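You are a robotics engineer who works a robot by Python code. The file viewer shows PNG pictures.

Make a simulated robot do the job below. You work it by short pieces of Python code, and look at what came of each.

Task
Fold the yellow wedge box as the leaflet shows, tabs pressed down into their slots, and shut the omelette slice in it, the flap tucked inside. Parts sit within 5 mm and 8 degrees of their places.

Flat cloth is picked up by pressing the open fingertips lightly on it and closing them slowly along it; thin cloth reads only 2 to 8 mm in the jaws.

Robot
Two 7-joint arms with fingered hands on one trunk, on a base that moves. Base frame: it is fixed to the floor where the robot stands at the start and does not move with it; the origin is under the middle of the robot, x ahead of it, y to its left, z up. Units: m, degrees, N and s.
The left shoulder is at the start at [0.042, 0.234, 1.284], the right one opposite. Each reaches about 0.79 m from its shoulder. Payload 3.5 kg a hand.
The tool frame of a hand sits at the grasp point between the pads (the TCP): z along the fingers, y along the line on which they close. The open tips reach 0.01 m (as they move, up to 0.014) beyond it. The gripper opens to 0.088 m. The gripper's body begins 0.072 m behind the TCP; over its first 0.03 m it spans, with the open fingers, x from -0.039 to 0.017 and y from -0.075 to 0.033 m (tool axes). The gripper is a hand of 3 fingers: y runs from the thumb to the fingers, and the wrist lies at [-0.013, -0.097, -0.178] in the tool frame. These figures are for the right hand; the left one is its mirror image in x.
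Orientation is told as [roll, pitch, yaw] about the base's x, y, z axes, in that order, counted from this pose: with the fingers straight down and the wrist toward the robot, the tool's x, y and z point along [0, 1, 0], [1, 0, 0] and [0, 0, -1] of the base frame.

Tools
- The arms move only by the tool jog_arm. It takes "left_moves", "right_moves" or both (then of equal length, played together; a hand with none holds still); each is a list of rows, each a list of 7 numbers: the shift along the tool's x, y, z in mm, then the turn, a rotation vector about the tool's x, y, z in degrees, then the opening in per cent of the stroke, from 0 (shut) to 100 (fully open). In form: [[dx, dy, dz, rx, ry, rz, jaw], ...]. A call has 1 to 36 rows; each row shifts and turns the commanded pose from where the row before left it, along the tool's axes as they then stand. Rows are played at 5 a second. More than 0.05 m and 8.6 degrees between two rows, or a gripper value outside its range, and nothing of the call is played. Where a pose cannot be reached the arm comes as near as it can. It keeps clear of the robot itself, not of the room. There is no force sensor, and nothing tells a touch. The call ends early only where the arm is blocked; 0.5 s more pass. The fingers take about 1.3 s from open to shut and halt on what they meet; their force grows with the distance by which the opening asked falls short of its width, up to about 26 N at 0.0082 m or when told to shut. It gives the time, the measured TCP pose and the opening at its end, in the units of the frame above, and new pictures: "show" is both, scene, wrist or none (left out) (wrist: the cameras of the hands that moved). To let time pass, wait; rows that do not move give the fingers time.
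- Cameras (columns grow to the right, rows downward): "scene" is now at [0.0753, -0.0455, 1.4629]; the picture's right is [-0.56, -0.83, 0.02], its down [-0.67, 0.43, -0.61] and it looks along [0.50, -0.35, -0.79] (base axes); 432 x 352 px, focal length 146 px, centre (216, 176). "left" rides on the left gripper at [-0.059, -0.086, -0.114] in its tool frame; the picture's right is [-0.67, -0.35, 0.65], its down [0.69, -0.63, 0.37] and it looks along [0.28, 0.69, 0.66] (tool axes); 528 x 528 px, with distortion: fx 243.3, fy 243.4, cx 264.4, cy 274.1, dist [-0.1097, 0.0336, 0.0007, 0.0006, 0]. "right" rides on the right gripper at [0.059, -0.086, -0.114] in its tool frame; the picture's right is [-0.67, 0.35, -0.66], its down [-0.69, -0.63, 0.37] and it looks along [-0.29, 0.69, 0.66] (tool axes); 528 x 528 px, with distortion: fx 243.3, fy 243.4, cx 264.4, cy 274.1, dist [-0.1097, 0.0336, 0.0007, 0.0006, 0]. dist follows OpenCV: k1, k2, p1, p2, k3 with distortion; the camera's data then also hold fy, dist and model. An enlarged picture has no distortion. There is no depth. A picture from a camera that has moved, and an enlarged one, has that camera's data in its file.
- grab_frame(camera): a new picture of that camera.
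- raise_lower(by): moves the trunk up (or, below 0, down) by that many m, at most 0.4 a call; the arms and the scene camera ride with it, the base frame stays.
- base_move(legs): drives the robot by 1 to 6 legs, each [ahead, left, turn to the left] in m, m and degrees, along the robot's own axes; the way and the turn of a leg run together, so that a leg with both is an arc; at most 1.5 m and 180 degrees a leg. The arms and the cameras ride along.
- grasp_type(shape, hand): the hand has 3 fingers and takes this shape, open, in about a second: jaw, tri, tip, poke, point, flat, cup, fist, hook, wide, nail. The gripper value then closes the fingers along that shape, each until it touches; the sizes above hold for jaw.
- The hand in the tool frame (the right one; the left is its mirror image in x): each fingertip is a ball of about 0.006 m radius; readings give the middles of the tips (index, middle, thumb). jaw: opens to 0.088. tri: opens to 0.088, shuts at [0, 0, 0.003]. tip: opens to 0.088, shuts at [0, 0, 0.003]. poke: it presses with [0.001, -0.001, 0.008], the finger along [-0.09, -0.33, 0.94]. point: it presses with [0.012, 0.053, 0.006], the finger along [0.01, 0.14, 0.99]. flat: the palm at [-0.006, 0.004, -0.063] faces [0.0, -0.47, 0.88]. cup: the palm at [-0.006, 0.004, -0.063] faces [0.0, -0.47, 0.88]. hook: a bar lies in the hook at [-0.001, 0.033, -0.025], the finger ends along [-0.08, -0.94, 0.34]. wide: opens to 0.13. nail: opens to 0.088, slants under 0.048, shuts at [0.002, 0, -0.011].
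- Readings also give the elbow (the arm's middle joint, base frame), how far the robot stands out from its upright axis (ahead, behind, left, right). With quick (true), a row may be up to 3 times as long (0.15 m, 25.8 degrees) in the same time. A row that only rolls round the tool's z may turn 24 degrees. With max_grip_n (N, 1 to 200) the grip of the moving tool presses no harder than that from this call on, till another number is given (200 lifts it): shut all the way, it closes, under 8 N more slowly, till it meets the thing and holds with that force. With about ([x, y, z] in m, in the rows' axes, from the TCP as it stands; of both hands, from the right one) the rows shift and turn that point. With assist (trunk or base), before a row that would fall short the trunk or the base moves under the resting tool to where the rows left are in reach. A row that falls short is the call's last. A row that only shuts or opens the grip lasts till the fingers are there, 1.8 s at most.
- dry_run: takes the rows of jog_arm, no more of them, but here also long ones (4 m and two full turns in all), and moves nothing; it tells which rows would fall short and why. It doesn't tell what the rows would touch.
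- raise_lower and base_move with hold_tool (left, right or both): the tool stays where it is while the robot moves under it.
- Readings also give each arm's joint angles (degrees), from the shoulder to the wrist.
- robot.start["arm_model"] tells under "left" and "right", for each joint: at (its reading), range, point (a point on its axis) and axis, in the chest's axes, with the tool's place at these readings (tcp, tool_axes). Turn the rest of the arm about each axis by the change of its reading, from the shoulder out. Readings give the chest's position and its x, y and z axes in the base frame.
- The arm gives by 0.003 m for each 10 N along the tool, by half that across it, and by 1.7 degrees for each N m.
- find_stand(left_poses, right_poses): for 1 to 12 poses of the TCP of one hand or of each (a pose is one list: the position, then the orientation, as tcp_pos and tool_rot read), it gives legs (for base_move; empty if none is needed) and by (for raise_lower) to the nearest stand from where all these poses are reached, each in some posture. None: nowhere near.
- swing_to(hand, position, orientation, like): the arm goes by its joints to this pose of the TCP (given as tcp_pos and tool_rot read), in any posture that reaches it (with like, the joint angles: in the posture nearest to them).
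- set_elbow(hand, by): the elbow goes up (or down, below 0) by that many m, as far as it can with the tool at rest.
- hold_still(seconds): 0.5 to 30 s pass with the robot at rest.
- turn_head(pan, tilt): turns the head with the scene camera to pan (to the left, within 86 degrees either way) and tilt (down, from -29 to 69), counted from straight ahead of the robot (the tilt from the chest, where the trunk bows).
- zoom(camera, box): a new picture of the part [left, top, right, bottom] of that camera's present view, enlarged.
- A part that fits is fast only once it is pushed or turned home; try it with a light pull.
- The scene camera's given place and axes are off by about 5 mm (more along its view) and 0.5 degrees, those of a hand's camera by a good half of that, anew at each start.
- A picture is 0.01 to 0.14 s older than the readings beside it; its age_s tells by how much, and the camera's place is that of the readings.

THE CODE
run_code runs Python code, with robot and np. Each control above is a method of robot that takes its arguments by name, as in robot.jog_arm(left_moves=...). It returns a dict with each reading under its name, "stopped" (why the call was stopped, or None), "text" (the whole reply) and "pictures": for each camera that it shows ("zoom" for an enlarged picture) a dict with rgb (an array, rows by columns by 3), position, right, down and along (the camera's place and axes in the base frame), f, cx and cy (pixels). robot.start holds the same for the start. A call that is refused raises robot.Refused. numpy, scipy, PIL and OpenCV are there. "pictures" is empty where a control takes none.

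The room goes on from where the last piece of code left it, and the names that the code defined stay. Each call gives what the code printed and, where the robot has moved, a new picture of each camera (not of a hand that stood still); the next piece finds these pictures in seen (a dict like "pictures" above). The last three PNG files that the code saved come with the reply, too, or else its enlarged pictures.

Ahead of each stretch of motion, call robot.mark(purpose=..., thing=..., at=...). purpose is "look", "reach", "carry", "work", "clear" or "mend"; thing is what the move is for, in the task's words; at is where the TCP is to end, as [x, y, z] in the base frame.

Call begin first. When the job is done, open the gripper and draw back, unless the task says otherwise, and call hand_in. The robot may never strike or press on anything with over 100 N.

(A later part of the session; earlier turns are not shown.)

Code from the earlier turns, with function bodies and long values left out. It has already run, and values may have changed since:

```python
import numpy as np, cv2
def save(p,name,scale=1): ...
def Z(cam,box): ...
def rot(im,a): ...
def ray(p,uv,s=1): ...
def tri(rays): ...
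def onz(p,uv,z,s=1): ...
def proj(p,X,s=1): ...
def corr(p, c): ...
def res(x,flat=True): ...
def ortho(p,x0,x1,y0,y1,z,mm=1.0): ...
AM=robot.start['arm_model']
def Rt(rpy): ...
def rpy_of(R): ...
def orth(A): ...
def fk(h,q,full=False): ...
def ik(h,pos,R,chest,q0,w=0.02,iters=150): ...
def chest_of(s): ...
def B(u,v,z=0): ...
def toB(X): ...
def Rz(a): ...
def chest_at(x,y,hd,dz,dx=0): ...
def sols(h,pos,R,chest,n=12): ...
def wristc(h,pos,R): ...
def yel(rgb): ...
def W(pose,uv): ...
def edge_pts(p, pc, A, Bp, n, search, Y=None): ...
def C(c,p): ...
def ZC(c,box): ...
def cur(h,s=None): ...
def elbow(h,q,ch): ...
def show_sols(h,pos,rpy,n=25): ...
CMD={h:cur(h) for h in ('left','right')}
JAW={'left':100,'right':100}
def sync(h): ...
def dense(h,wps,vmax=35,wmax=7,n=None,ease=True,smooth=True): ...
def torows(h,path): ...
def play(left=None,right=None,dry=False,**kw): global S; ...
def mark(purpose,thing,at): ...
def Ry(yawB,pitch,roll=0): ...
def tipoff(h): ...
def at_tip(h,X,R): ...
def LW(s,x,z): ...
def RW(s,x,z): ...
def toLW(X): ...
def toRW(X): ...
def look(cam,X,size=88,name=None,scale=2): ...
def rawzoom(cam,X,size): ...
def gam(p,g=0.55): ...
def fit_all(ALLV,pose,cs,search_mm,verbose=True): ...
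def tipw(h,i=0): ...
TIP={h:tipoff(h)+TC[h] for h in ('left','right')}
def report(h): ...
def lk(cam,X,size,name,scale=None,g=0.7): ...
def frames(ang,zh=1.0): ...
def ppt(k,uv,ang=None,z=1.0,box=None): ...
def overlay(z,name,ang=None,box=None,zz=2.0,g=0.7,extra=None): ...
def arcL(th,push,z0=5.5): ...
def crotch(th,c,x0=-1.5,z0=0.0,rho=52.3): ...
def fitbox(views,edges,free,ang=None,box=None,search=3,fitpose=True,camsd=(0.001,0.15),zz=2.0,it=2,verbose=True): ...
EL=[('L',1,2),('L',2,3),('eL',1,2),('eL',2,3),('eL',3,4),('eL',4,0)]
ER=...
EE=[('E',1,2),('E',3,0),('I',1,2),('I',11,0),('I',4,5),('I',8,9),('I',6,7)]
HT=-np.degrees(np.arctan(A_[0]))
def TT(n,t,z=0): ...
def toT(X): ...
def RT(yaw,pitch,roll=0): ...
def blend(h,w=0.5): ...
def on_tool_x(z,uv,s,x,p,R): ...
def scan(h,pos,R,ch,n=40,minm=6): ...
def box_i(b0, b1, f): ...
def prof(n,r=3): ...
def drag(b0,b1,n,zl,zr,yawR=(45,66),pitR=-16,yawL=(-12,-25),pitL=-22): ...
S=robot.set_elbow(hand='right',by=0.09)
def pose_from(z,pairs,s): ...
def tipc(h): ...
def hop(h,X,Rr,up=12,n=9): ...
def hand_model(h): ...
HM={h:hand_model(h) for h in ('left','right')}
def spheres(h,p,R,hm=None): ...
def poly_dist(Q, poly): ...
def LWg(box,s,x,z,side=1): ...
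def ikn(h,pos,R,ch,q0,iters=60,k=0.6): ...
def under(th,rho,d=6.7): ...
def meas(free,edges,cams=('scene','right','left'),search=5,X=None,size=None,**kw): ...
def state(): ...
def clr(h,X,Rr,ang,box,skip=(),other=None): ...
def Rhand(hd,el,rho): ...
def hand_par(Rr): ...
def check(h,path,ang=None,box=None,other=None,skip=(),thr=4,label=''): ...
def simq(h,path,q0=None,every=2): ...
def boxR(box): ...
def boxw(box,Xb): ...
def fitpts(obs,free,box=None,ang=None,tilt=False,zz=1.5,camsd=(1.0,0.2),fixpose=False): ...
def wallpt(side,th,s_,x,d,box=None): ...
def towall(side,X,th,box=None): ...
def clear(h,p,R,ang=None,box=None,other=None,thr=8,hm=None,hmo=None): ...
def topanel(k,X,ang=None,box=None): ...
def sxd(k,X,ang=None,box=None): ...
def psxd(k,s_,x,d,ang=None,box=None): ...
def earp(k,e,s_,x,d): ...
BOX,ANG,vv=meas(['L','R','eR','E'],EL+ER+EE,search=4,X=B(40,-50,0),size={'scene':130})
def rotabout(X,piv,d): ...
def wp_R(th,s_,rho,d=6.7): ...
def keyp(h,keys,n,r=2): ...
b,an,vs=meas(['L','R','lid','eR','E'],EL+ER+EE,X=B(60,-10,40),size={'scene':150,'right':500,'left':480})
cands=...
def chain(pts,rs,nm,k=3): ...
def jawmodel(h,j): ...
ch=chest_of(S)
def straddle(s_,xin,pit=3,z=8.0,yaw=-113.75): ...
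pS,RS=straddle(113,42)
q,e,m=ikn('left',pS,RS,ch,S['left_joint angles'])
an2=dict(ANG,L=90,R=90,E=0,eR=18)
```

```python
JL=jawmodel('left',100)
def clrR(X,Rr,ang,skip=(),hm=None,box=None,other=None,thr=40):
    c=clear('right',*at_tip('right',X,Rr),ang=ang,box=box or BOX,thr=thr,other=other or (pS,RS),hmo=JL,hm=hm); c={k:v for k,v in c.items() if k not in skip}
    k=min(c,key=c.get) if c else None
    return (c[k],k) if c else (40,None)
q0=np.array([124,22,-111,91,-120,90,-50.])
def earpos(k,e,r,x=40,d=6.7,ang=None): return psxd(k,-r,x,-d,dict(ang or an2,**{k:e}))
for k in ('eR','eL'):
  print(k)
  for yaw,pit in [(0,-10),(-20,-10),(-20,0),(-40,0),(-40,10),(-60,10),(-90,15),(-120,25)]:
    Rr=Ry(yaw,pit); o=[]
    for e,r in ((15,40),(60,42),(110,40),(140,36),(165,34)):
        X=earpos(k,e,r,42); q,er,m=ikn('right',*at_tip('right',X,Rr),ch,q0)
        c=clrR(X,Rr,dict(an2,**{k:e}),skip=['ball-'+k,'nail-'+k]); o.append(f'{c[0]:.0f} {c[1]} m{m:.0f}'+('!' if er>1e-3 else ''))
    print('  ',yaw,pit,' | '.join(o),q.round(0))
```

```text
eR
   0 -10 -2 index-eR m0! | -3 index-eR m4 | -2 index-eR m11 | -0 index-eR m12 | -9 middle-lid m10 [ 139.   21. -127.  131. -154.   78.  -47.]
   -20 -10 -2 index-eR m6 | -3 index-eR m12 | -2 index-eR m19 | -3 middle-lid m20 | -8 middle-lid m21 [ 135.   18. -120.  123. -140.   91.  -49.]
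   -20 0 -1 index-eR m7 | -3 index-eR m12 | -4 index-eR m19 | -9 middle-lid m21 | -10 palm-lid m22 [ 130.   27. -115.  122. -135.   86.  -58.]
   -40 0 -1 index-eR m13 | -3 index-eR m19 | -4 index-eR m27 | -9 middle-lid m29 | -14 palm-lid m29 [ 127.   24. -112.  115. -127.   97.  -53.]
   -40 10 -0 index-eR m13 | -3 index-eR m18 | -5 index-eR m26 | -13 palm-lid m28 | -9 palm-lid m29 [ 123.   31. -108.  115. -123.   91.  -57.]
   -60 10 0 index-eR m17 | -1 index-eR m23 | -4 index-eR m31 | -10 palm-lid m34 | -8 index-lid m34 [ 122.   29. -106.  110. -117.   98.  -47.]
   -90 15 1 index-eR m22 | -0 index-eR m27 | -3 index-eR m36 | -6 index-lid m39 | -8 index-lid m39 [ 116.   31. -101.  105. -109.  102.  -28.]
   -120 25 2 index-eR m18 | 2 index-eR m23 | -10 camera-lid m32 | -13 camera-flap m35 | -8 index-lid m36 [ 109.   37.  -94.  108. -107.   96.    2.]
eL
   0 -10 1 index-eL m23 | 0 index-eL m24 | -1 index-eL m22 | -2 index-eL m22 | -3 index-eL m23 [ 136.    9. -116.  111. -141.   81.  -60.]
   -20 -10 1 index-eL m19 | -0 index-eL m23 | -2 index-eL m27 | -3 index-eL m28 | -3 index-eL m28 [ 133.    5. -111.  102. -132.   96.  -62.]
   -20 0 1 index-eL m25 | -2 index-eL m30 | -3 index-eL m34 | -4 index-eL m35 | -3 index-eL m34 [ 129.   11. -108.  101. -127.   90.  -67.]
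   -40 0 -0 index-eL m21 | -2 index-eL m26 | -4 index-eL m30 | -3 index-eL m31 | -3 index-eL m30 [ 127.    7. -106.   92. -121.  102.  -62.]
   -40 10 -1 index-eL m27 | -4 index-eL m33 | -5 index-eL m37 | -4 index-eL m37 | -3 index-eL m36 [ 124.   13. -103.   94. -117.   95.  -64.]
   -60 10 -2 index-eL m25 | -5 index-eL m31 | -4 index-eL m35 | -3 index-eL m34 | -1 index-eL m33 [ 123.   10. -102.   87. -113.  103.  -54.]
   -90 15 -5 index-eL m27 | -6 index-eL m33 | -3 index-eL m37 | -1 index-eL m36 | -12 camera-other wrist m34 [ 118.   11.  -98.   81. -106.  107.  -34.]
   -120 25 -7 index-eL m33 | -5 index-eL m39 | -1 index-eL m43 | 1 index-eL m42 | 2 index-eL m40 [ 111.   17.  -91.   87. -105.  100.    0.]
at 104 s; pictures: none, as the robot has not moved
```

```python
k='eR'
for yaw,pit,rl in [(-20,-15,-15),(-20,-15,-25),(-40,-15,-10),(-40,-20,-20),(-55,-15,-10),(-55,-25,0),(-70,-20,0),(-70,-10,0),(-20,-15,15)]:
    Rr=Ry(yaw,pit,rl); o=[]
    for e,r in ((60,42),(110,40),(140,36),(165,32)):
        X=earpos(k,e,r,42); q,er,m=ikn('right',*at_tip('right',X,Rr),ch,q0)
        c=clrR(X,Rr,dict(an2,**{k:e}),skip=['ball-'+k,'nail-'+k,'index-'+k]); o.append(f'{c[0]:.0f} {c[1]} m{m:.0f}'+('!' if er>1e-3 else ''))
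    print('  ',yaw,pit,rl,' | '.join(o),q.round(0))
print('lift')
an3=dict(an2,eR=105,eL=105)
for yaw,pit,rl in [(-90,55,0),(-70,50,0),(-50,50,0),(-40,45,10),(-30,35,30),(-110,55,0),(-60,35,20)]:
    Rr=Ry(yaw,pit,rl); o=[]
    for u,v in ((-80,-60),(-45,-73)):
        X=B(u,v,-7); q,er,m=ikn('right',*at_tip('right',X,Rr),ch,q0)
        c=clear('right',*at_tip('right',X,Rr),ang=an3,thr=6); o.append(f'{c} m{m:.0f}'+('!' if er>1e-3 else '')+str(q.round(0)))
    print('  ',yaw,pit,rl,' | '.join(o), (boxR(BOX).T@Rr@np.array([-0.09,-0.33,0.94])).round(2))
```

```text
-20 -15 -15 14 thumb-eR m23 | 16 middle-lid m30 | 4 middle-lid m31 | -8 middle-lid m29 [ 134.   10. -118.  113. -133.  104.  -68.]
   -20 -15 -25 13 thumb-eR m27 | 16 middle-eR m26 | 8 middle-lid m28 | -6 middle-lid m30 [ 132.    7. -117.  105. -129.  111.  -81.]
   -40 -15 -10 14 thumb-eR m30 | 13 middle-lid m29 | -0 middle-lid m31 | -9 middle-lid m32 [ 130.   10. -115.  105. -126.  112.  -63.]
   -40 -20 -20 12 thumb-eR m24 | 16 middle-eR m23 | 5 middle-lid m24 | -8 middle-lid m26 [ 130.    3. -117.   96. -124.  121.  -76.]
   -55 -15 -10 14 thumb-eR m30 | 14 middle-lid m28 | -0 middle-lid m30 | -9 middle-lid m31 [ 128.    8. -115.   96. -120.  119.  -63.]
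   -55 -25 0 12 thumb-eR m23 | 18 thumb-eR m22 | 4 middle-lid m23 | -8 middle-lid m25 [ 130.    2. -118.  100. -126.  122.  -52.]
   -70 -20 0 13 thumb-eR m27 | 15 thumb-eR m25 | 5 middle-lid m26 | -8 middle-lid m28 [ 128.    5. -116.   92. -119.  124.  -52.]
   -70 -10 0 15 thumb-eR m35 | 17 middle-eR m33 | -1 middle-lid m34 | -7 middle-lid m35 [ 126.   13. -112.   98. -117.  116.  -47.]
   -20 -15 15 18 middle-eR m5 | 6 middle-lid m11 | -7 middle-lid m12 | -8 middle-lid m10 [ 143.   10. -131.  132. -154.   84.  -16.]
lift
   -90 55 0 {'ball-I': 0.9, 'index-I': -2.3} m5[  91.   53.  -98.  139. -137.   63.    6.] | {'ball-E': 0.9, 'index-E': -2.2} m10[  90.   57.  -96.  134. -129.   61.   -5.] [-0.09  0.96 -0.27]
   -70 50 0 {'index-E': 6.0, 'index-S': 3.1, 'ball-I': 1.0, 'index-I': -4.6} m11[  96.   51.  -99.  133. -123.   65.  -22.] | {'ball-E': 1.0, 'index-E': -3.1} m16[  95.   55.  -98.  128. -117.   64.  -33.] [-0.4   0.85 -0.35]
   -50 50 0 {'index-E': -3.8, 'index-S': -5.1, 'ball-I': 1.0, 'index-I': -7.3} m17[  98.   50.  -99.  127. -113.   65.  -50.] | {'ball-E': 1.0, 'index-E': -4.9, 'ball-S': 5.8, 'camera-lid': -1.6} m22[  97.   53.  -99.  122. -108.   65.  -60.] [-0.67  0.66 -0.35]
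   -40 45 10 {'index-E': -1.1, 'index-S': -3.7, 'ball-I': 1.0, 'index-I': -6.9} m12[ 101.   50. -103.  132. -125.   63.  -41.] | {'ball-E': 1.0, 'index-E': -6.1, 'ball-S': 5.7} m17[ 100.   53. -102.  127. -119.   62.  -52.] [-0.64  0.63 -0.43]
   -30 35 30 {'index-E': 5.6, 'index-S': 2.0, 'ball-I': 0.9, 'index-I': -7.0} m0[  98.   49. -108.  143. -164.   73.  -20.] | {'ball-E': 0.9, 'index-E': -5.0, 'ball-S': 5.6} m5[  96.   55. -105.  139. -157.   66.  -28.] [-0.46  0.72 -0.51]
   -110 55 0 {'ball-I': 0.9, 'index-I': -1.8} m2[  94.   48. -102.  142. -150.   70.   36.] | {'ball-E': 0.9, 'index-E': -2.1, 'index-S': 5.1} m6[  91.   54.  -98.  138. -143.   67.   26.] [ 0.24  0.93 -0.27]
   -60 35 20 {'ball-I': 1.1, 'index-I': -5.2} m3[ 114.   35. -115.  141. -149.   74.   12.] | {'ball-E': 1.1, 'index-E': -5.2, 'index-S': 5.6} m7[ 110.   43. -113.  137. -147.   72.    1.] [-0.19  0.81 -0.56]
at 104 s; pictures: none, as the robot has not moved
```

```python
X0=tipc('right'); w0=towall(-1,X0,ANG['R']); print(w0)
K=[(0,X0,CMD['right'][1],132),
   (1.0,wp_R(140,81,48),RT(-85,16,0),136),
   (1.6,wp_R(140,81,48),RT(-85,16,0),136),
   (3.2,wp_R(120,79,50),RT(-88,27,0),118),
   (5.0,wp_R(98,76,50),RT(-90,46,0),96),
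   (6.3,wp_R(88,66,50,16),RT(-88,52,0),90),
   (7.4,wp_R(88,45,52,30),RT(-84,48,0),90)]
pr,ths=keyp('right',K,13,r=1)
XL0=tipc('left'); RL0=CMD['left'][1]
pl=[at_tip('left',XL0,RL0)+(100,)]*9+[at_tip('left',XL0+np.array([0,0,z_/1000]),RL0)+(100,) for z_ in (2,5,9,14,18)]
for i,(w,th) in enumerate(zip(pr,ths)):
    print(i,round(th),{k:v for k,v in clear('right',w[0],w[1],ang=dict(ANG,R=th),other=pl[0][:2],thr=5).items() if k.split('-')[0] not in('ball','nail','index')})
print(clear('left',*pl[-1][:2],ang=dict(ANG,L=90,R=90,E=0),thr=8))
mark('work','wedge box: finish the crease of the right side wall and let it spring back',pr[-1][0])
play(left=pl,right=pr)
ANG.update(R=90,L=88,E=-1,eR=17)
b,an,vs=meas(['L','R','lid','eR','E','eL'],EL+ER+EE,X=B(60,-10,40),size={'scene':150,'right':500,'left':480})
print(toT(b['O']),b['h']-HT)
overlay(vs[0],'a1.png',an,b)
```

```text
[81.2883 48.79   -4.27  ]
0 133 {'thumb-other index': 29.6}
1 136 {'thumb-other index': 27.7}
2 136 {'thumb-other index': 27.7}
3 130 {}
4 123 {}
5 116 {}
6 108 {}
7 101 {'thumb-lid': 4.7}
8 95 {}
9 92 {}
10 90 {}
11 90 {}
12 90 {}
{}
t=107.2 left: tcpB [44.2 21.5 20.6] err [-1.4  0.5  0.7] roterr [-0.2  0.  -0.2] tipB [43.8 19.7 17.8] tips [[-1.7, 0.4, 2.0], [7.5, -2.8, -39.5], [-5.4, -2.4, -34.9]] open 0.0
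    q [81.9, 49.1, -107.5, 135.0, 7.2, -104.3, 144.8] elbow [0.2501, 0.1751, 1.0251]
t=107.2 right: tcpB [ 54.2 -94.7  53.1] err [1.7 0.2 0.2] roterr [0.  0.2 0.1] tipB [ 55.8 -91.8  53.2] tips [[2.1, -1.8, 1.6], [-6.7, -2.8, -40.0], [5.2, -2.0, -35.7]] open 0.0
    q [109.9, 57.6, -102.7, 114.3, -95.9, 63.5, -40.5] elbow [0.0944, -0.5658, 1.1677]
box shift [ 0.3 -1.4  0. ] turn -0.28 {'L': (np.float64(88.3), np.float64(12.0)), 'R': (np.float64(94.6), np.float64(0.5)), 'lid': (np.float64(0.9), np.float64(0.6)), 'eR': (np.float64(16.3), np.float64(0.6)), 'E': (np.float64(-2.6), np.float64(0.3)), 'eL': (np.float64(39.4), np.float64(3.6))} rms mm 0.26 edges [(0, 'E3'), (0, 'I1'), (0, 'I11'), (0, 'I6'), (0, 'I8'), (0, 'R3'), (0, 'eL3'), (0, 'eR2'), (0, 'flap2'), (0, 'flap3'), (0, 'lid1'), (0, 'lid3'), (1, 'I11'), (1, 'I4'), (1, 'I6'), (1, 'I8'), (1, 'R3'), (1, 'eR1'), (1, 'eR2'), (1, 'lid1'), (2, 'eR1'), (2, 'flap1'), (2, 'flap2'), (2, 'lid1')]
[ -27.9129 -125.7649   -0.0001] -1.688986993574293
at 107 s; pictures: scene, right, left, a1.png
```

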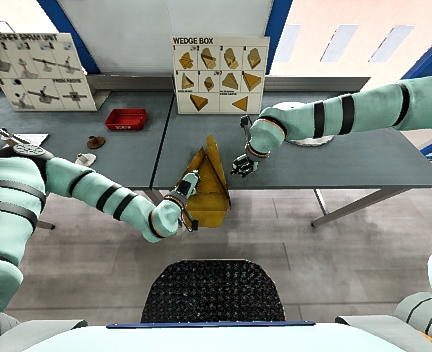

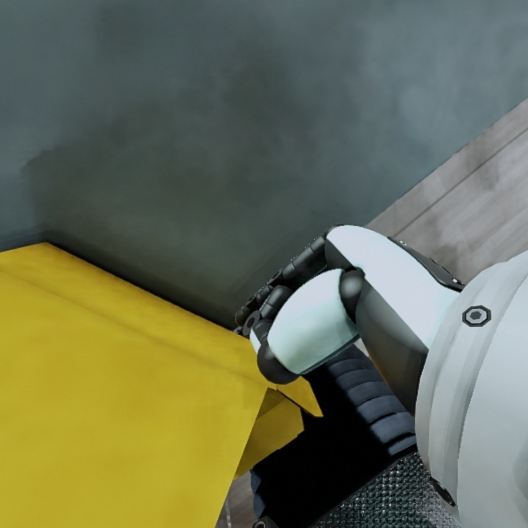

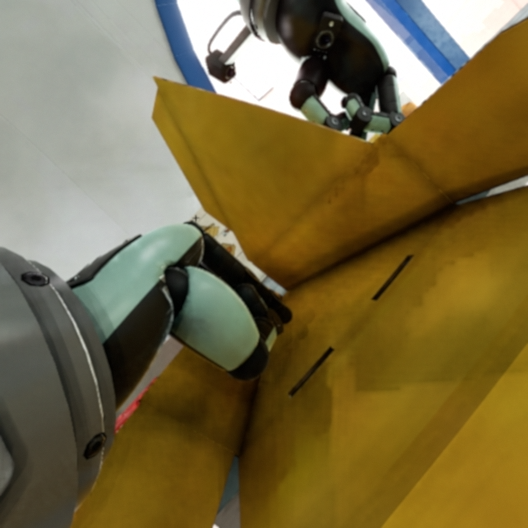

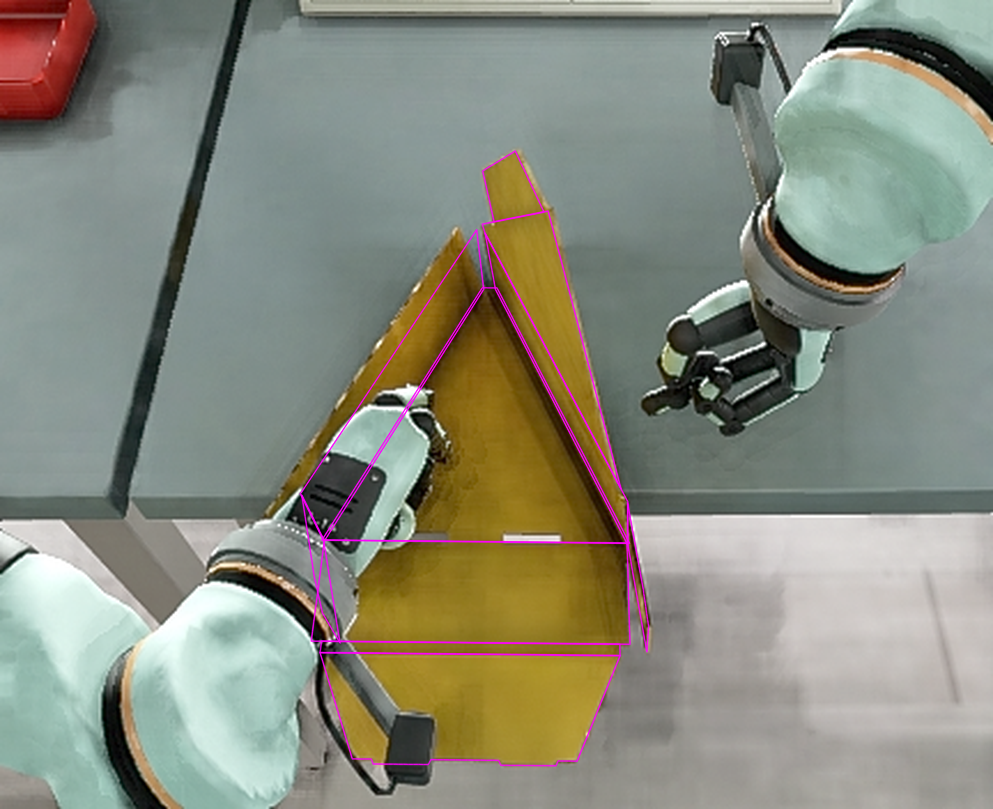

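```python
BOX.update(b); ANG.update(an); ANG.update(L=77,eL=0)
b,an,vs=meas(['L','R','lid','eR','E'],[e for e in EL if e[0]=='L']+ER+EE,X=B(60,-10,40),size={'scene':150,'right':500,'left':480})
BOX.update(b); ANG.update(an); state()
overlay(vs[0],'a1.png'); overlay(vs[2],'a2.png')
```

```text
box shift [-1.2  1.9  0. ] turn -0.4 {'L': (np.float64(75.9), np.float64(0.3)), 'R': (np.float64(95.0), np.float64(0.3)), 'lid': (np.float64(-1.0), np.float64(0.4)), 'eR': (np.float64(17.3), np.float64(1.0)), 'E': (np.float64(-1.9), np.float64(0.4))} rms mm 0.35 edges [(0, 'E3'), (0, 'I1'), (0, 'I11'), (0, 'I6'), (0, 'I8'), (0, 'L1'), (0, 'L2'), (0, 'R3'), (0, 'eR1'), (0, 'flap1'), (0, 'flap2'), (0, 'flap3'), (0, 'lid1'), (0, 'lid3'), (1, 'I11'), (1, 'I4'), (1, 'I6'), (1, 'I8'), (1, 'R3'), (1, 'eR1'), (1, 'eR2'), (1, 'lid1'), (2, 'E1'), (2, 'eR1'), (2, 'flap1'), (2, 'flap2'), (2, 'lid1')]
box T [ -29.  -123.8   -0. ] heading -2.1 {'floor': 0.0, 'L': 75.9, 'R': 95.0, 'eL': 0.0, 'eR': 17.3, 'E': -1.9, 'S': 0.0, 'I': 0.0, 'lid': -1.0, 'flap': 0.0} tips L [44.4 19.7 17.8] R [ 57.8 -91.6  53.2]
at 107 s; pictures: a1.png, a2.png
```

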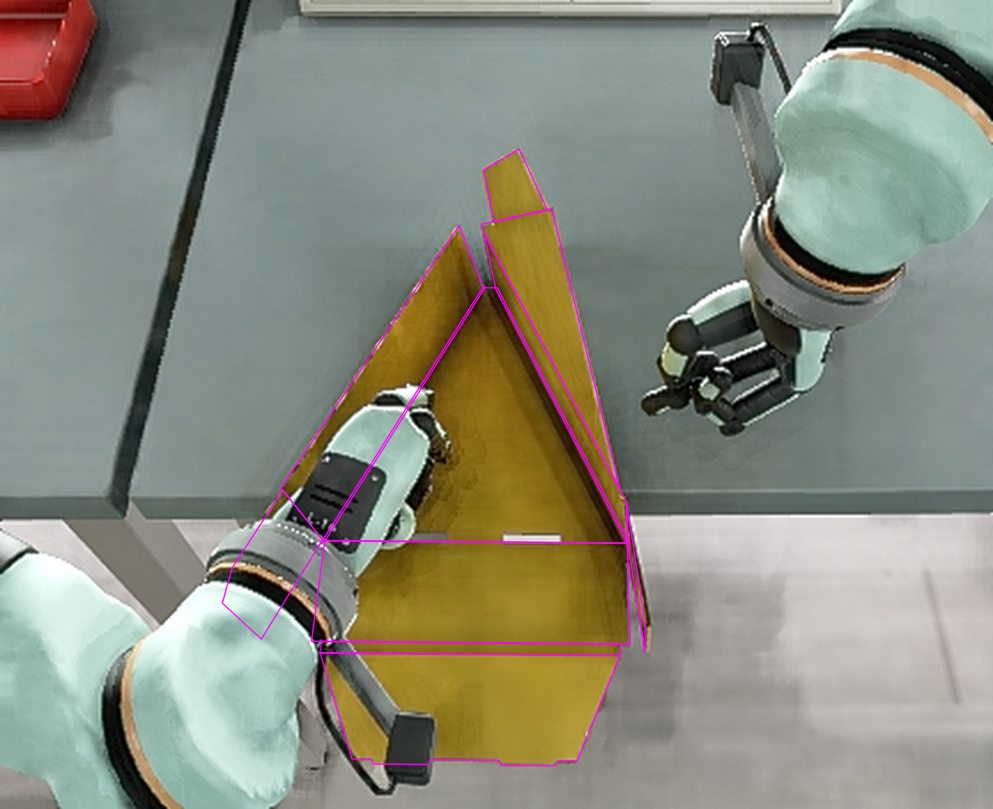

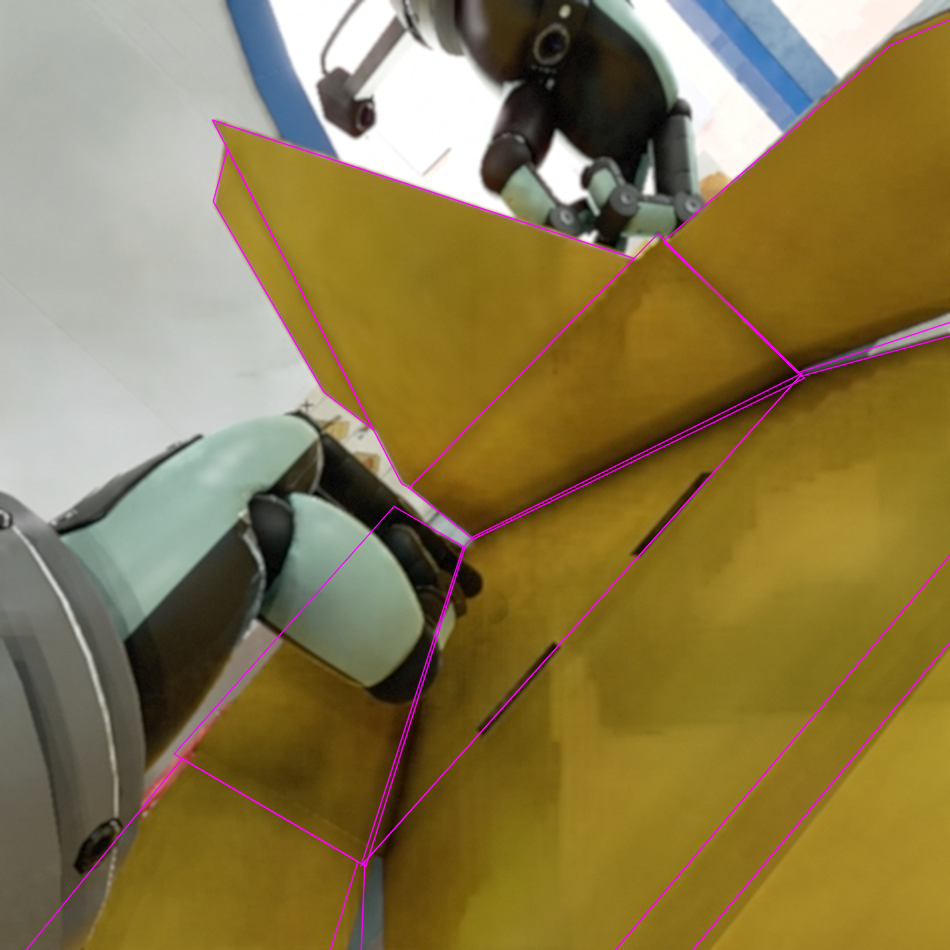

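```python
pS,RS=straddle(113,42)
XL0=tipc('left'); RL0=CMD['left'][1]
tipS=pS+RS@TIP['left']
KL=[(0,XL0,RL0),(2.2,B(48,20,52),Ry(-24,-34)),(5,B(62,26,82),Ry(-48,-22)),(9,B(88,38,88),Ry(-86,-6)),(12,tipS+[0,0,0.066],RS)]
pl,_=keyp('left',KL,18)
Re0=Ry(-45,-5,-3)
Xe0=earpos('eR',17,45,42,14,ANG)
KR=[(0,tipc('right'),CMD['right'][1]),(3,RW(30,32,56),RT(-80,44,0)),(8,RW(-12,24,58),Ry(-62,18,-1)),(12,Xe0,Re0)]
pr,_=keyp('right',KR,18)
check('left',pl,other=pr,thr=12); check('right',pr,other=pl,thr=12)
simq('left',pl,every=2); simq('right',pr,every=6)
play(left=pl,right=pr,dry=True)
```

```text
left 18 {}
 right 18 {'camera-lid': (2.4, 9), 'camera-flap': (9.8, 9), 'ball-eR': (6.2, 17), 'index-eR': (6.7, 17)}
   0 [  82.   50. -107.  135.    8. -103.  143.] 0.0 9
   2 [  87.   53. -105.  138.   12.  -96.  139.] 0.0 6
   4 [  97.   60. -108.  139.   11.  -75.  131.] 0.0 5
   6 [ 108.   66. -112.  134.    8.  -44.  117.] 0.0 10
   8 [ 117.   66. -119.  126.    6.  -17.  104.] 0.0 18
   10 [ 125.   61. -126.  115.   -0.    8.   94.] 0.0 21
   12 [ 127.   55. -128.  103.  -10.   30.   87.] 0.0 19
   14 [ 125.   50. -126.   95.  -21.   46.   79.] 0.0 21
   16 [ 123.   46. -124.   88.  -29.   57.   71.] 0.0 23
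   17 [ 122.   46. -123.   86.  -32.   60.   70.] 0.0 24
   0 [ 110.   58. -103.  115.  -97.   63.  -40.] 0.0 29
   6 [ 116.   54. -106.  119. -103.   73.  -42.] 0.0 25
   12 [ 128.   38. -112.  125. -113.   89.  -41.] 0.0 19
   17 [ 133.   19. -114.  127. -120.  100.  -37.] 0.0 17
every row is in reach
left fingertips at the last pose, as now bent (base frame): [[0.334, -0.155, 0.878], [0.343, -0.16, 0.92], [0.332, -0.153, 0.916]]
right fingertips at the last pose, as now bent (base frame): [[0.161, -0.257, 0.844], [0.152, -0.256, 0.886], [0.163, -0.251, 0.881]]
at 107 s; pictures: scene
```

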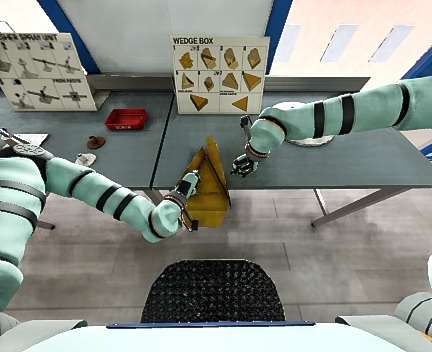

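```python
Re0=Ry(-38,-5,-3)
Xe0=earpos('eR',17,47,42,16,ANG)
KR=[(0,tipc('right'),CMD['right'][1]),(3,RW(10,34,54),RT(-82,46,0)),(6,RW(-32,28,52),Ry(-68,36,0)),(9,RW(-48,14,48),Ry(-52,15,-1)),(12,Xe0,Re0)]
pr,_=keyp('right',KR,18)
check('left',pl,other=pr,thr=20); check('right',pr,other=pl,thr=22)
simq('right',pr,every=3)
```

```text
left 18 {'ball-floor': (13.0, 0), 'nail-floor': (17.4, 0), 'index-floor': (17.2, 0), 'thumb-floor': (19.9, 0), 'ball-table': (15.0, 0), 'nail-table': (19.4, 0), 'index-table': (19.2, 0), 'ball-L': (18.4, 17), 'nail-L': (19.3, 17)}
 right 18 {'ball-eR': (8.2, 17), 'index-eR': (8.5, 17), 'thumb-eR': (15.9, 17), 'nail-eR': (17.1, 17)}
   0 [ 110.   58. -103.  115.  -97.   63.  -40.] 0.0 29
   3 [ 110.   61. -103.  121.  -99.   64.  -38.] 0.0 23
   6 [ 114.   60. -105.  127. -104.   68.  -38.] 0.0 17
   9 [ 119.   54. -108.  131. -111.   76.  -39.] 0.0 13
   12 [ 126.   40. -111.  132. -117.   86.  -39.] 0.0 12
   15 [ 132.   25. -114.  131. -123.   95.  -38.] 0.0 13
   17 [ 134.   19. -115.  130. -125.   98.  -38.] 0.0 14
at 107 s; pictures: none, as the robot has not moved
```

```python
mark('reach','wedge box: left hand to hold the floor, right finger to the right ear',pl[-1][0])
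play(left=pl,right=pr)
S=robot.grasp_type(shape='jaw',hand='left'); JAW['left']=100.0
report('left')
b,an,vs=meas(['L','R','lid','eR','E','eL'],EL+ER+EE,X=B(50,0,30),size={'scene':150,'right':500,'left':500})
print(toT(b['O']),b['h']-HT)
overlay(vs[0],'a1.png',an,b); overlay(vs[1],'a2.png',an,b); overlay(vs[2],'a3.png',an,b)
```

```text
t=111.8 left: tcpB [103.9  43.8  78.6] err [-0.6  0.6 -0.5] roterr [-0.1  0.2  0.1] tipB [102.   46.6  75.1] tips [[-2.7, 0.3, 3.3], [7.5, -2.8, -39.5], [-5.4, -2.4, -34.9]] open 0.0
    q [121.0, 46.0, -121.7, 86.3, -32.9, 59.9, 70.6] elbow [0.2533, 0.1064, 1.2089]
t=111.8 right: tcpB [ -43.3 -101.8   46.4] err [ 3.4 -0.8  0.8] roterr [-0.2  0.2  0.1] tipB [ -42.4 -100.6   44.2] tips [[1.8, -0.1, 1.8], [-6.7, -2.8, -40.0], [5.2, -2.0, -35.7]] open 0.0
    q [136.2, 17.2, -117.3, 129.7, -121.7, 92.5, -36.2] elbow [0.1348, -0.3368, 1.2505]
t=112.7 left: tcpB [103.8  43.8  78.6] err [-0.7  0.6 -0.5] roterr [-0.1  0.2  0.1] tipB [81.1  4.2 72.6] tips [[-4.7, 47.5, 3.5], [9.1, 43.9, 3.7], [-1.6, -48.6, 1.9]] open 0.08
    q [121.0, 46.0, -121.7, 86.3, -32.9, 59.9, 70.6] elbow [0.2533, 0.1064, 1.2089]
box shift [ 1.  -1.3  0. ] turn 0.71 {'L': (np.float64(75.7), np.float64(0.2)), 'R': (np.float64(95.1), np.float64(0.4)), 'lid': (np.float64(-0.6), np.float64(0.5)), 'eR': (np.float64(14.3), np.float64(0.3)), 'E': (np.float64(-1.6), np.float64(0.2)), 'eL': (np.float64(-1.9), np.float64(0.2))} rms mm 0.3 edges [(0, 'E1'), (0, 'I1'), (0, 'I4'), (0, 'L2'), (0, 'eL1'), (0, 'eL2'), (0, 'eL3'), (0, 'eL4'), (0, 'flap1'), (0, 'flap2'), (0, 'flap3'), (0, 'lid1'), (0, 'lid3'), (1, 'I11'), (1, 'I8'), (1, 'L1'), (1, 'eR1'), (1, 'eR2'), (1, 'eR3'), (1, 'lid1'), (2, 'E1'), (2, 'E3'), (2, 'I1'), (2, 'I11'), (2, 'I4'), (2, 'I6'), (2, 'I8'), (2, 'L1'), (2, 'eL1'),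 (2, 'eL3'), (2, 'eL4'), (2, 'eR1'), (2, 'eR2'), (2, 'eR3'), (2, 'flap1'), (2, 'flap2'), (2, 'lid1'), (2, 'lid3')]
[ -28.0529 -125.1746   -0.0001] -1.3757219512263852
at 113 s; pictures: scene, right, left, a1.png, a2.png, a3.png
```

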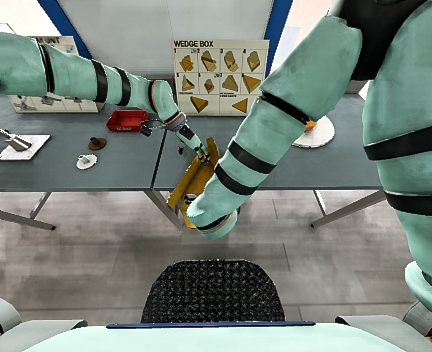

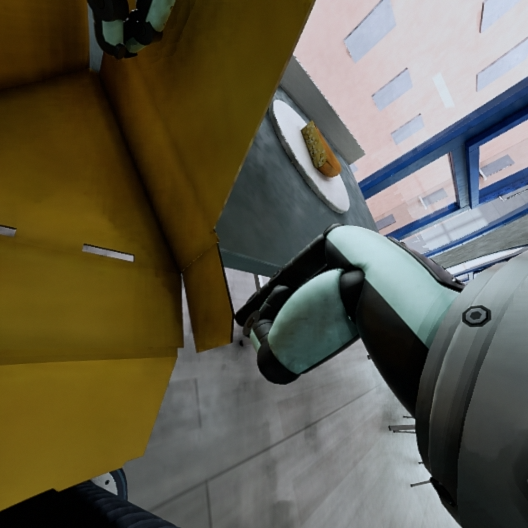

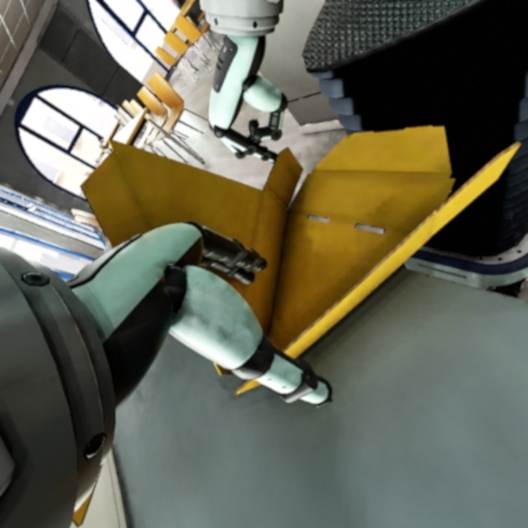

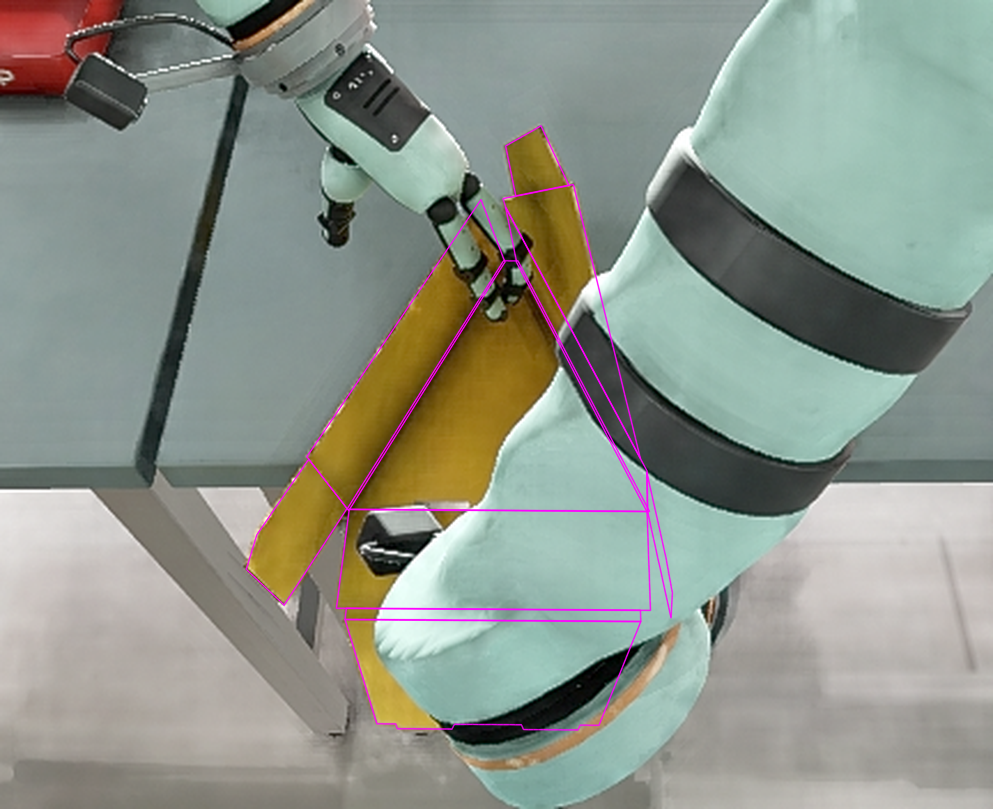

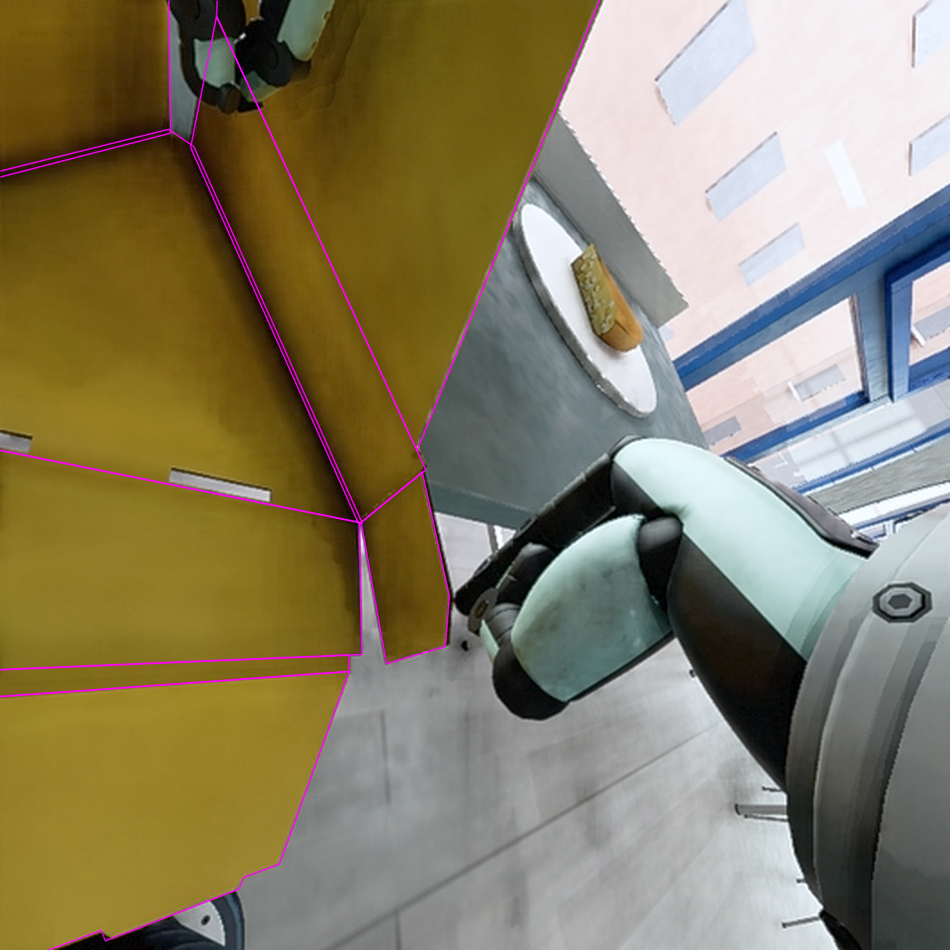

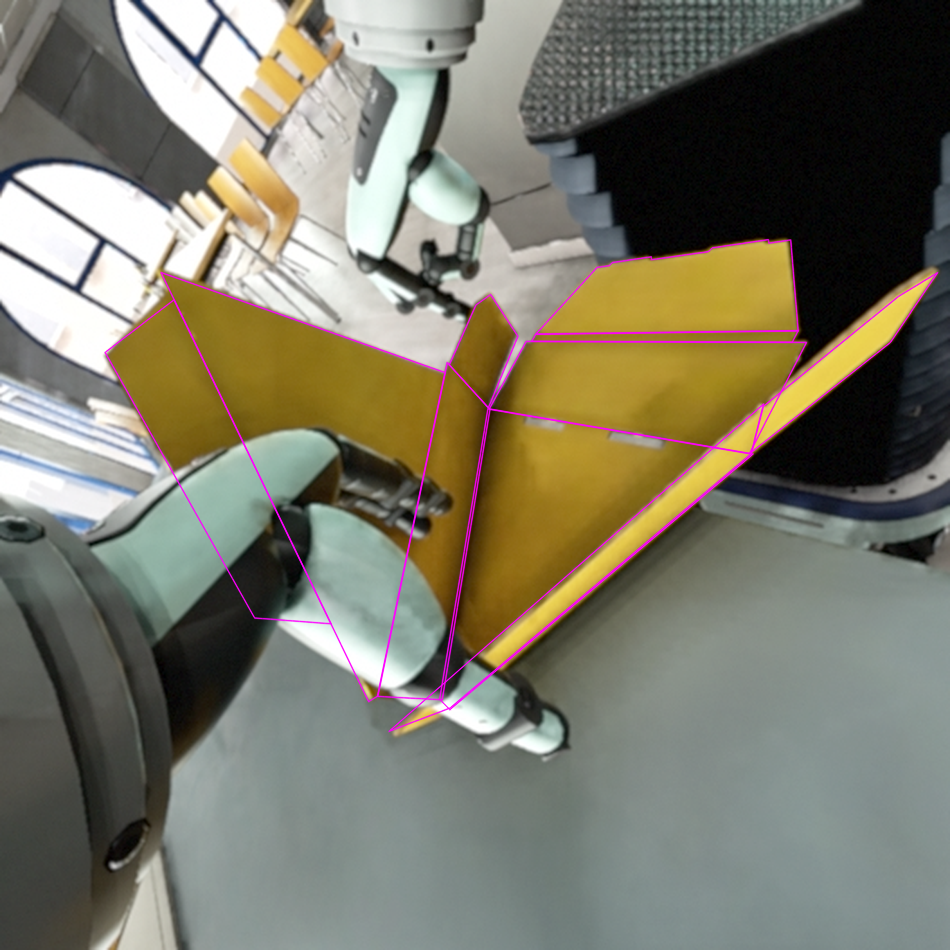

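```python
BOX.update(O=(BOX['O']+b['O'])/2,h=(BOX['h']+b['h'])/2); ANG.update(an)
pS,RS=straddle(113,42,z=3.5)
pl=dense('left',[(pS+[0,0,0.016],RS,100,14),(pS+[0,0,0.005],RS,100,5),(pS,RS,100,2.5)],n=10,ease=False)
check('left',pl[:1],thr=12)
print([round((w[0][2]-pS[2])*1000,1) for w in pl])
mark('reach','wedge box: hold its floor down with the left fingertips',pS)
play(left=pl)
p,R=cur('left'); print([toB(p+R@np.array(t)).round(1) for t in S['left_fingertips']])
```

```text
left 1 {'ball-L': (3.5, 0), 'nail-L': (7.7, 0), 'index-L': (7.9, 0)}
[np.float64(55.3), np.float64(41.9), np.float64(30.6), np.float64(21.5), np.float64(14.9), np.float64(10.2), np.float64(6.5), np.float64(3.8), np.float64(1.5), np.float64(0.0)]
t=115.3 left: tcpB [102.   43.7  12.3] err [-2.5  0.5  3.7] roterr [-0.7  0.1 -0.3] tipB [78.5  3.5  8.1] tips [[-5.0, 48.4, 1.9], [9.0, 50.6, 3.3], [0.4, -48.9, 1.1]] open 0.0869
    q [112.3, 42.6, -121.0, 83.2, -32.8, 53.8, 68.5] elbow [0.2651, 0.0988, 1.1631]
[array([77.8,  1.7,  8.4]), array([89.7, -6. ,  6.9]), array([122.3,  88.2,  13.3])]
at 115 s; pictures: scene, left
```

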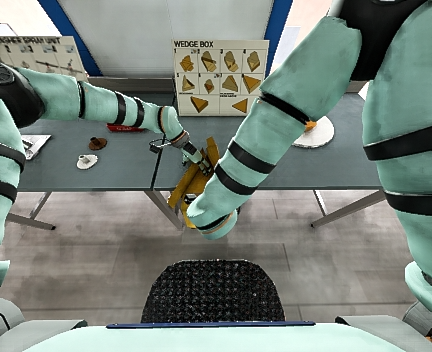

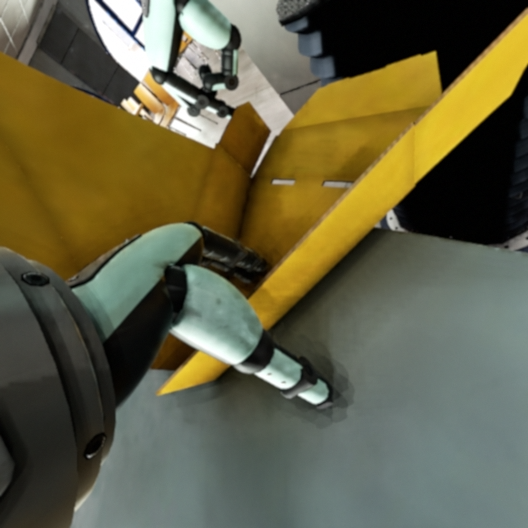

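```python
def ep(k,e,r,x,w,d=6.7): return psxd(k,-r,x,-d,dict(ANG,**{k:e,k[1]:w}))
K=[(0,tipc('right'),CMD['right'][1],15),
   (1.2,ep('eR',20,44,38,95),Ry(-38,-7,-4),20),
   (3,ep('eR',52,43,38,95),Ry(-40,-11,-8),52),
   (5,ep('eR',88,43,38,93),Ry(-42,-16,-13),88),
   (7,ep('eR',124,43,38,91),Ry(-44,-20,-18),124),
   (9.4,ep('eR',164,43,38,90),Ry(-45,-21,-22),160)]
pr,es=keyp('right',K,14)
for i,(w,e) in enumerate(zip(pr,es)):
    print(i,round(e),clear('right',w[0],w[1],ang=dict(ANG,eR=e,R=np.interp(e,[50,160],[95,88])),other=cur('left'),hmo=JL,thr=6))
simq('right',pr,every=4)
play(right=pr,dry=True)
```

```text
0 16 {'ball-eR': 4.2, 'index-eR': 4.4}
1 18 {'ball-eR': 1.5, 'index-eR': 1.6}
2 27 {'ball-eR': -0.7, 'index-eR': -1.2}
3 40 {'ball-eR': -1.4, 'index-eR': -3.4}
4 54 {'ball-eR': -0.8, 'nail-eR': 5.5, 'index-eR': -4.1}
5 68 {'ball-eR': -1.0, 'nail-eR': 4.0, 'index-eR': -4.9}
6 83 {'ball-eR': -0.9, 'nail-eR': 2.6, 'index-eR': -5.3}
7 97 {'ball-eR': 0.0, 'nail-eR': 2.1, 'index-eR': -5.6}
8 111 {'ball-eR': -0.5, 'nail-eR': 0.1, 'index-eR': -5.4}
9 125 {'ball-eR': 0.5, 'nail-eR': -0.2, 'index-eR': -3.2}
10 136 {'ball-eR': 1.0, 'nail-eR': -0.7, 'index-eR': -1.6}
11 148 {'ball-eR': 0.3, 'nail-eR': -1.5, 'index-eR': -1.5}
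12 156 {'ball-eR': -0.7, 'nail-eR': -1.5, 'index-eR': -1.8, 'middle-lid': 1.1}
13 160 {'ball-eR': -1.3, 'nail-eR': -0.8, 'index-eR': -2.0, 'middle-lid': -1.8}
   0 [ 136.   16. -117.  129. -122.   93.  -36.] 0.0 15
   4 [ 135.    6. -115.  116. -116.  101.  -46.] 0.0 28
   8 [ 135.   -2. -119.   96. -111.  111.  -65.] 0.0 21
   12 [ 132.   -3. -123.   86. -112.  117.  -78.] 0.0 20
   13 [ 131.   -3. -123.   86. -113.  118.  -79.] 0.0 20
every row is in reach
right fingertips at the last pose, as now bent (base frame): [[0.245, -0.229, 0.841], [0.242, -0.21, 0.879], [0.252, -0.208, 0.871]]
at 115 s; pictures: scene
```

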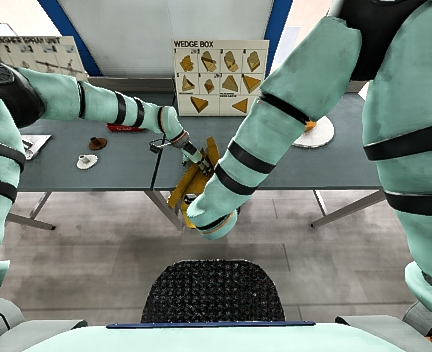

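```python
ch=chest_of(S); q0=np.array(S['right_joint angles'])
import itertools
for e,w in ((52,95),(88,93),(124,91),(164,89)):
    X=ep('eR',e,43,39,w); res=[]
    for yaw,pit,rl in itertools.product((-10,-25,-40),(-10,-20,-30),(8,0,-8,-16,-24)):
        Rr=Ry(yaw,pit,rl); c=clear('right',*at_tip('right',X,Rr),ang=dict(ANG,eR=e,R=w),thr=12)
        sc=min(c.get('index-eR',9)+2,c.get('nail-eR',9)+2,c.get('thumb-eR',12)-3,c.get('middle-lid',12)+2,c.get('palm-lid',12))
        res.append((sc,yaw,pit,rl,Rr,c))
    res.sort(key=lambda r:-r[0]); n=0
    for r in res:
        q,er,m=ikn('right',*at_tip('right',X,r[4]),ch,q0)
        if m>=12 and er<1e-3:
            print(e,round(r[0],1),r[1:4],round(m),q.round(0),{k:v for k,v in r[5].items() if v<6}); n+=1
            if n>=4: break
```

```text
52 0.8 (-25, -30, 8) 14 [ 140.   -9. -121.  129. -144.  114.  -24.] {'ball-eR': -1.0, 'nail-eR': 2.6, 'index-eR': -1.2}
52 0.8 (-40, -10, 8) 16 [ 134.   10. -115.  128. -132.  102.  -26.] {'ball-eR': -1.2, 'nail-eR': 4.0, 'index-eR': -1.2}
52 0.6 (-40, -20, 8) 20 [ 135.    1. -116.  124. -133.  111.  -27.] {'ball-eR': -1.2, 'nail-eR': 4.2, 'index-eR': -1.4}
52 0.2 (-40, -30, 8) 16 [ 135.   -7. -118.  120. -135.  121.  -30.] {'ball-eR': -1.1, 'nail-eR': 4.4, 'index-eR': -1.8}
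88 1.2 (-40, -30, 8) 16 [ 135.   -7. -118.  114. -136.  120.  -35.] {'ball-eR': -0.7, 'nail-eR': 0.3, 'index-eR': -0.8}
88 0.9 (-25, -20, 8) 17 [ 139.    1. -120.  127. -142.  102.  -27.] {'ball-eR': -0.3, 'nail-eR': -0.8, 'index-eR': -1.1}
88 0.9 (-25, -30, 8) 15 [ 140.   -8. -121.  124. -143.  112.  -28.] {'ball-eR': -0.4, 'nail-eR': -1.1, 'index-eR': -0.3}
88 0.9 (-25, -30, 0) 17 [ 138.   -6. -119.  119. -139.  115.  -40.] {'ball-eR': -0.4, 'nail-eR': -0.5, 'index-eR': -1.1}
124 0.5 (-10, -20, 0) 17 [ 141.    3. -125.  127. -146.   93.  -37.] {'ball-eR': 0.7, 'nail-eR': -1.5, 'index-eR': -0.3}
124 0.5 (-10, -20, -8) 22 [ 139.    3. -121.  122. -141.   99.  -50.] {'ball-eR': 0.6, 'nail-eR': -1.5, 'index-eR': -0.4}
124 0.5 (-10, -20, -16) 25 [ 137.    2. -119.  116. -137.  104.  -63.] {'ball-eR': 0.6, 'nail-eR': -1.5, 'index-eR': -0.6}
124 0.5 (-10, -20, -24) 23 [ 135.   -0. -118.  110. -134.  110.  -74.] {'ball-eR': 0.6, 'nail-eR': -1.5, 'index-eR': -0.8}
164 0.6 (-10, -10, -24) 29 [ 132.   10. -118.  109. -131.  101.  -82.] {'ball-eR': 0.9, 'nail-eR': -1.4, 'index-eR': 1.4, 'middle-lid': -0.9}
164 0.6 (-10, -30, -8) 18 [ 140.   -2. -128.  120. -146.  103.  -46.] {'ball-eR': 0.8, 'nail-eR': -1.4, 'index-eR': 1.8, 'middle-lid': -0.6}
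164 0.5 (-10, -20, -16) 25 [ 136.    5. -122.  115. -139.  101.  -64.] {'ball-eR': 0.8, 'nail-eR': -1.5, 'index-eR': 1.6, 'middle-lid': -0.8}
164 0.5 (-10, -20, -24) 26 [ 134.    3. -121.  109. -136.  107.  -75.] {'ball-eR': 0.7, 'nail-eR': -1.5, 'index-eR': 1.7, 'middle-lid': 2.5}
at 115 s; pictures: none, as the robot has not moved
```

```python
K=[(0,tipc('right'),CMD['right'][1],15),
   (1.2,ep('eR',20,44,39,95),Ry(-39,-9,1),20),
   (3,ep('eR',52,43,39,95),Ry(-38,-17,6),52),
   (5,ep('eR',88,43,39,93),Ry(-30,-23,3),88),
   (7,ep('eR',124,43,38,91),Ry(-20,-22,-10),124),
   (9.4,ep('eR',165,43,38,89),Ry(-12,-20,-23),160)]
pr,es=keyp('right',K,14)
check('right',pr,ang=[dict(ANG,eR=e,R=np.interp(e,[50,160],[95,88])) for e in es],thr=6)
print(clear('right',*pr[-1][:2],other=cur('left'),hmo=JL,thr=-50))
mark('work','wedge box: fold the right ear in',pr[-1][0])
play(right=pr)
ANG.update(eR=150,R=88)
z=lk('left',B(20,-50,30),260,'a1.png'); overlay(z,'a1.png',extra=[tipw('right')])
z=lk('right',B(20,-50,30),400,'a2.png'); overlay(z,'a2.png',extra=[tipw('right')])
```

```text
right 14 {'ball-eR': (-2.4, 13), 'index-eR': (-2.2, 5), 'nail-eR': (-1.5, 8), 'middle-lid': (2.2, 13)}
{}
t=119.2 right: tcpB [ 28.8 -48.9  44.8] err [-0.6  1.4  2.3] roterr [-0.2  0.3  0.2] tipB [ 26.4 -46.6  41.5] tips [[2.6, -3.6, 1.0], [-6.7, -2.8, -40.0], [5.5, -3.6, -34.9]] open 0.0
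    q [127.3, 7.9, -114.7, 109.5, -147.8, 121.2, -84.8] elbow [0.1525, -0.3037, 1.1862]
at 119 s; pictures: scene, right, a1.png, a2.png
```

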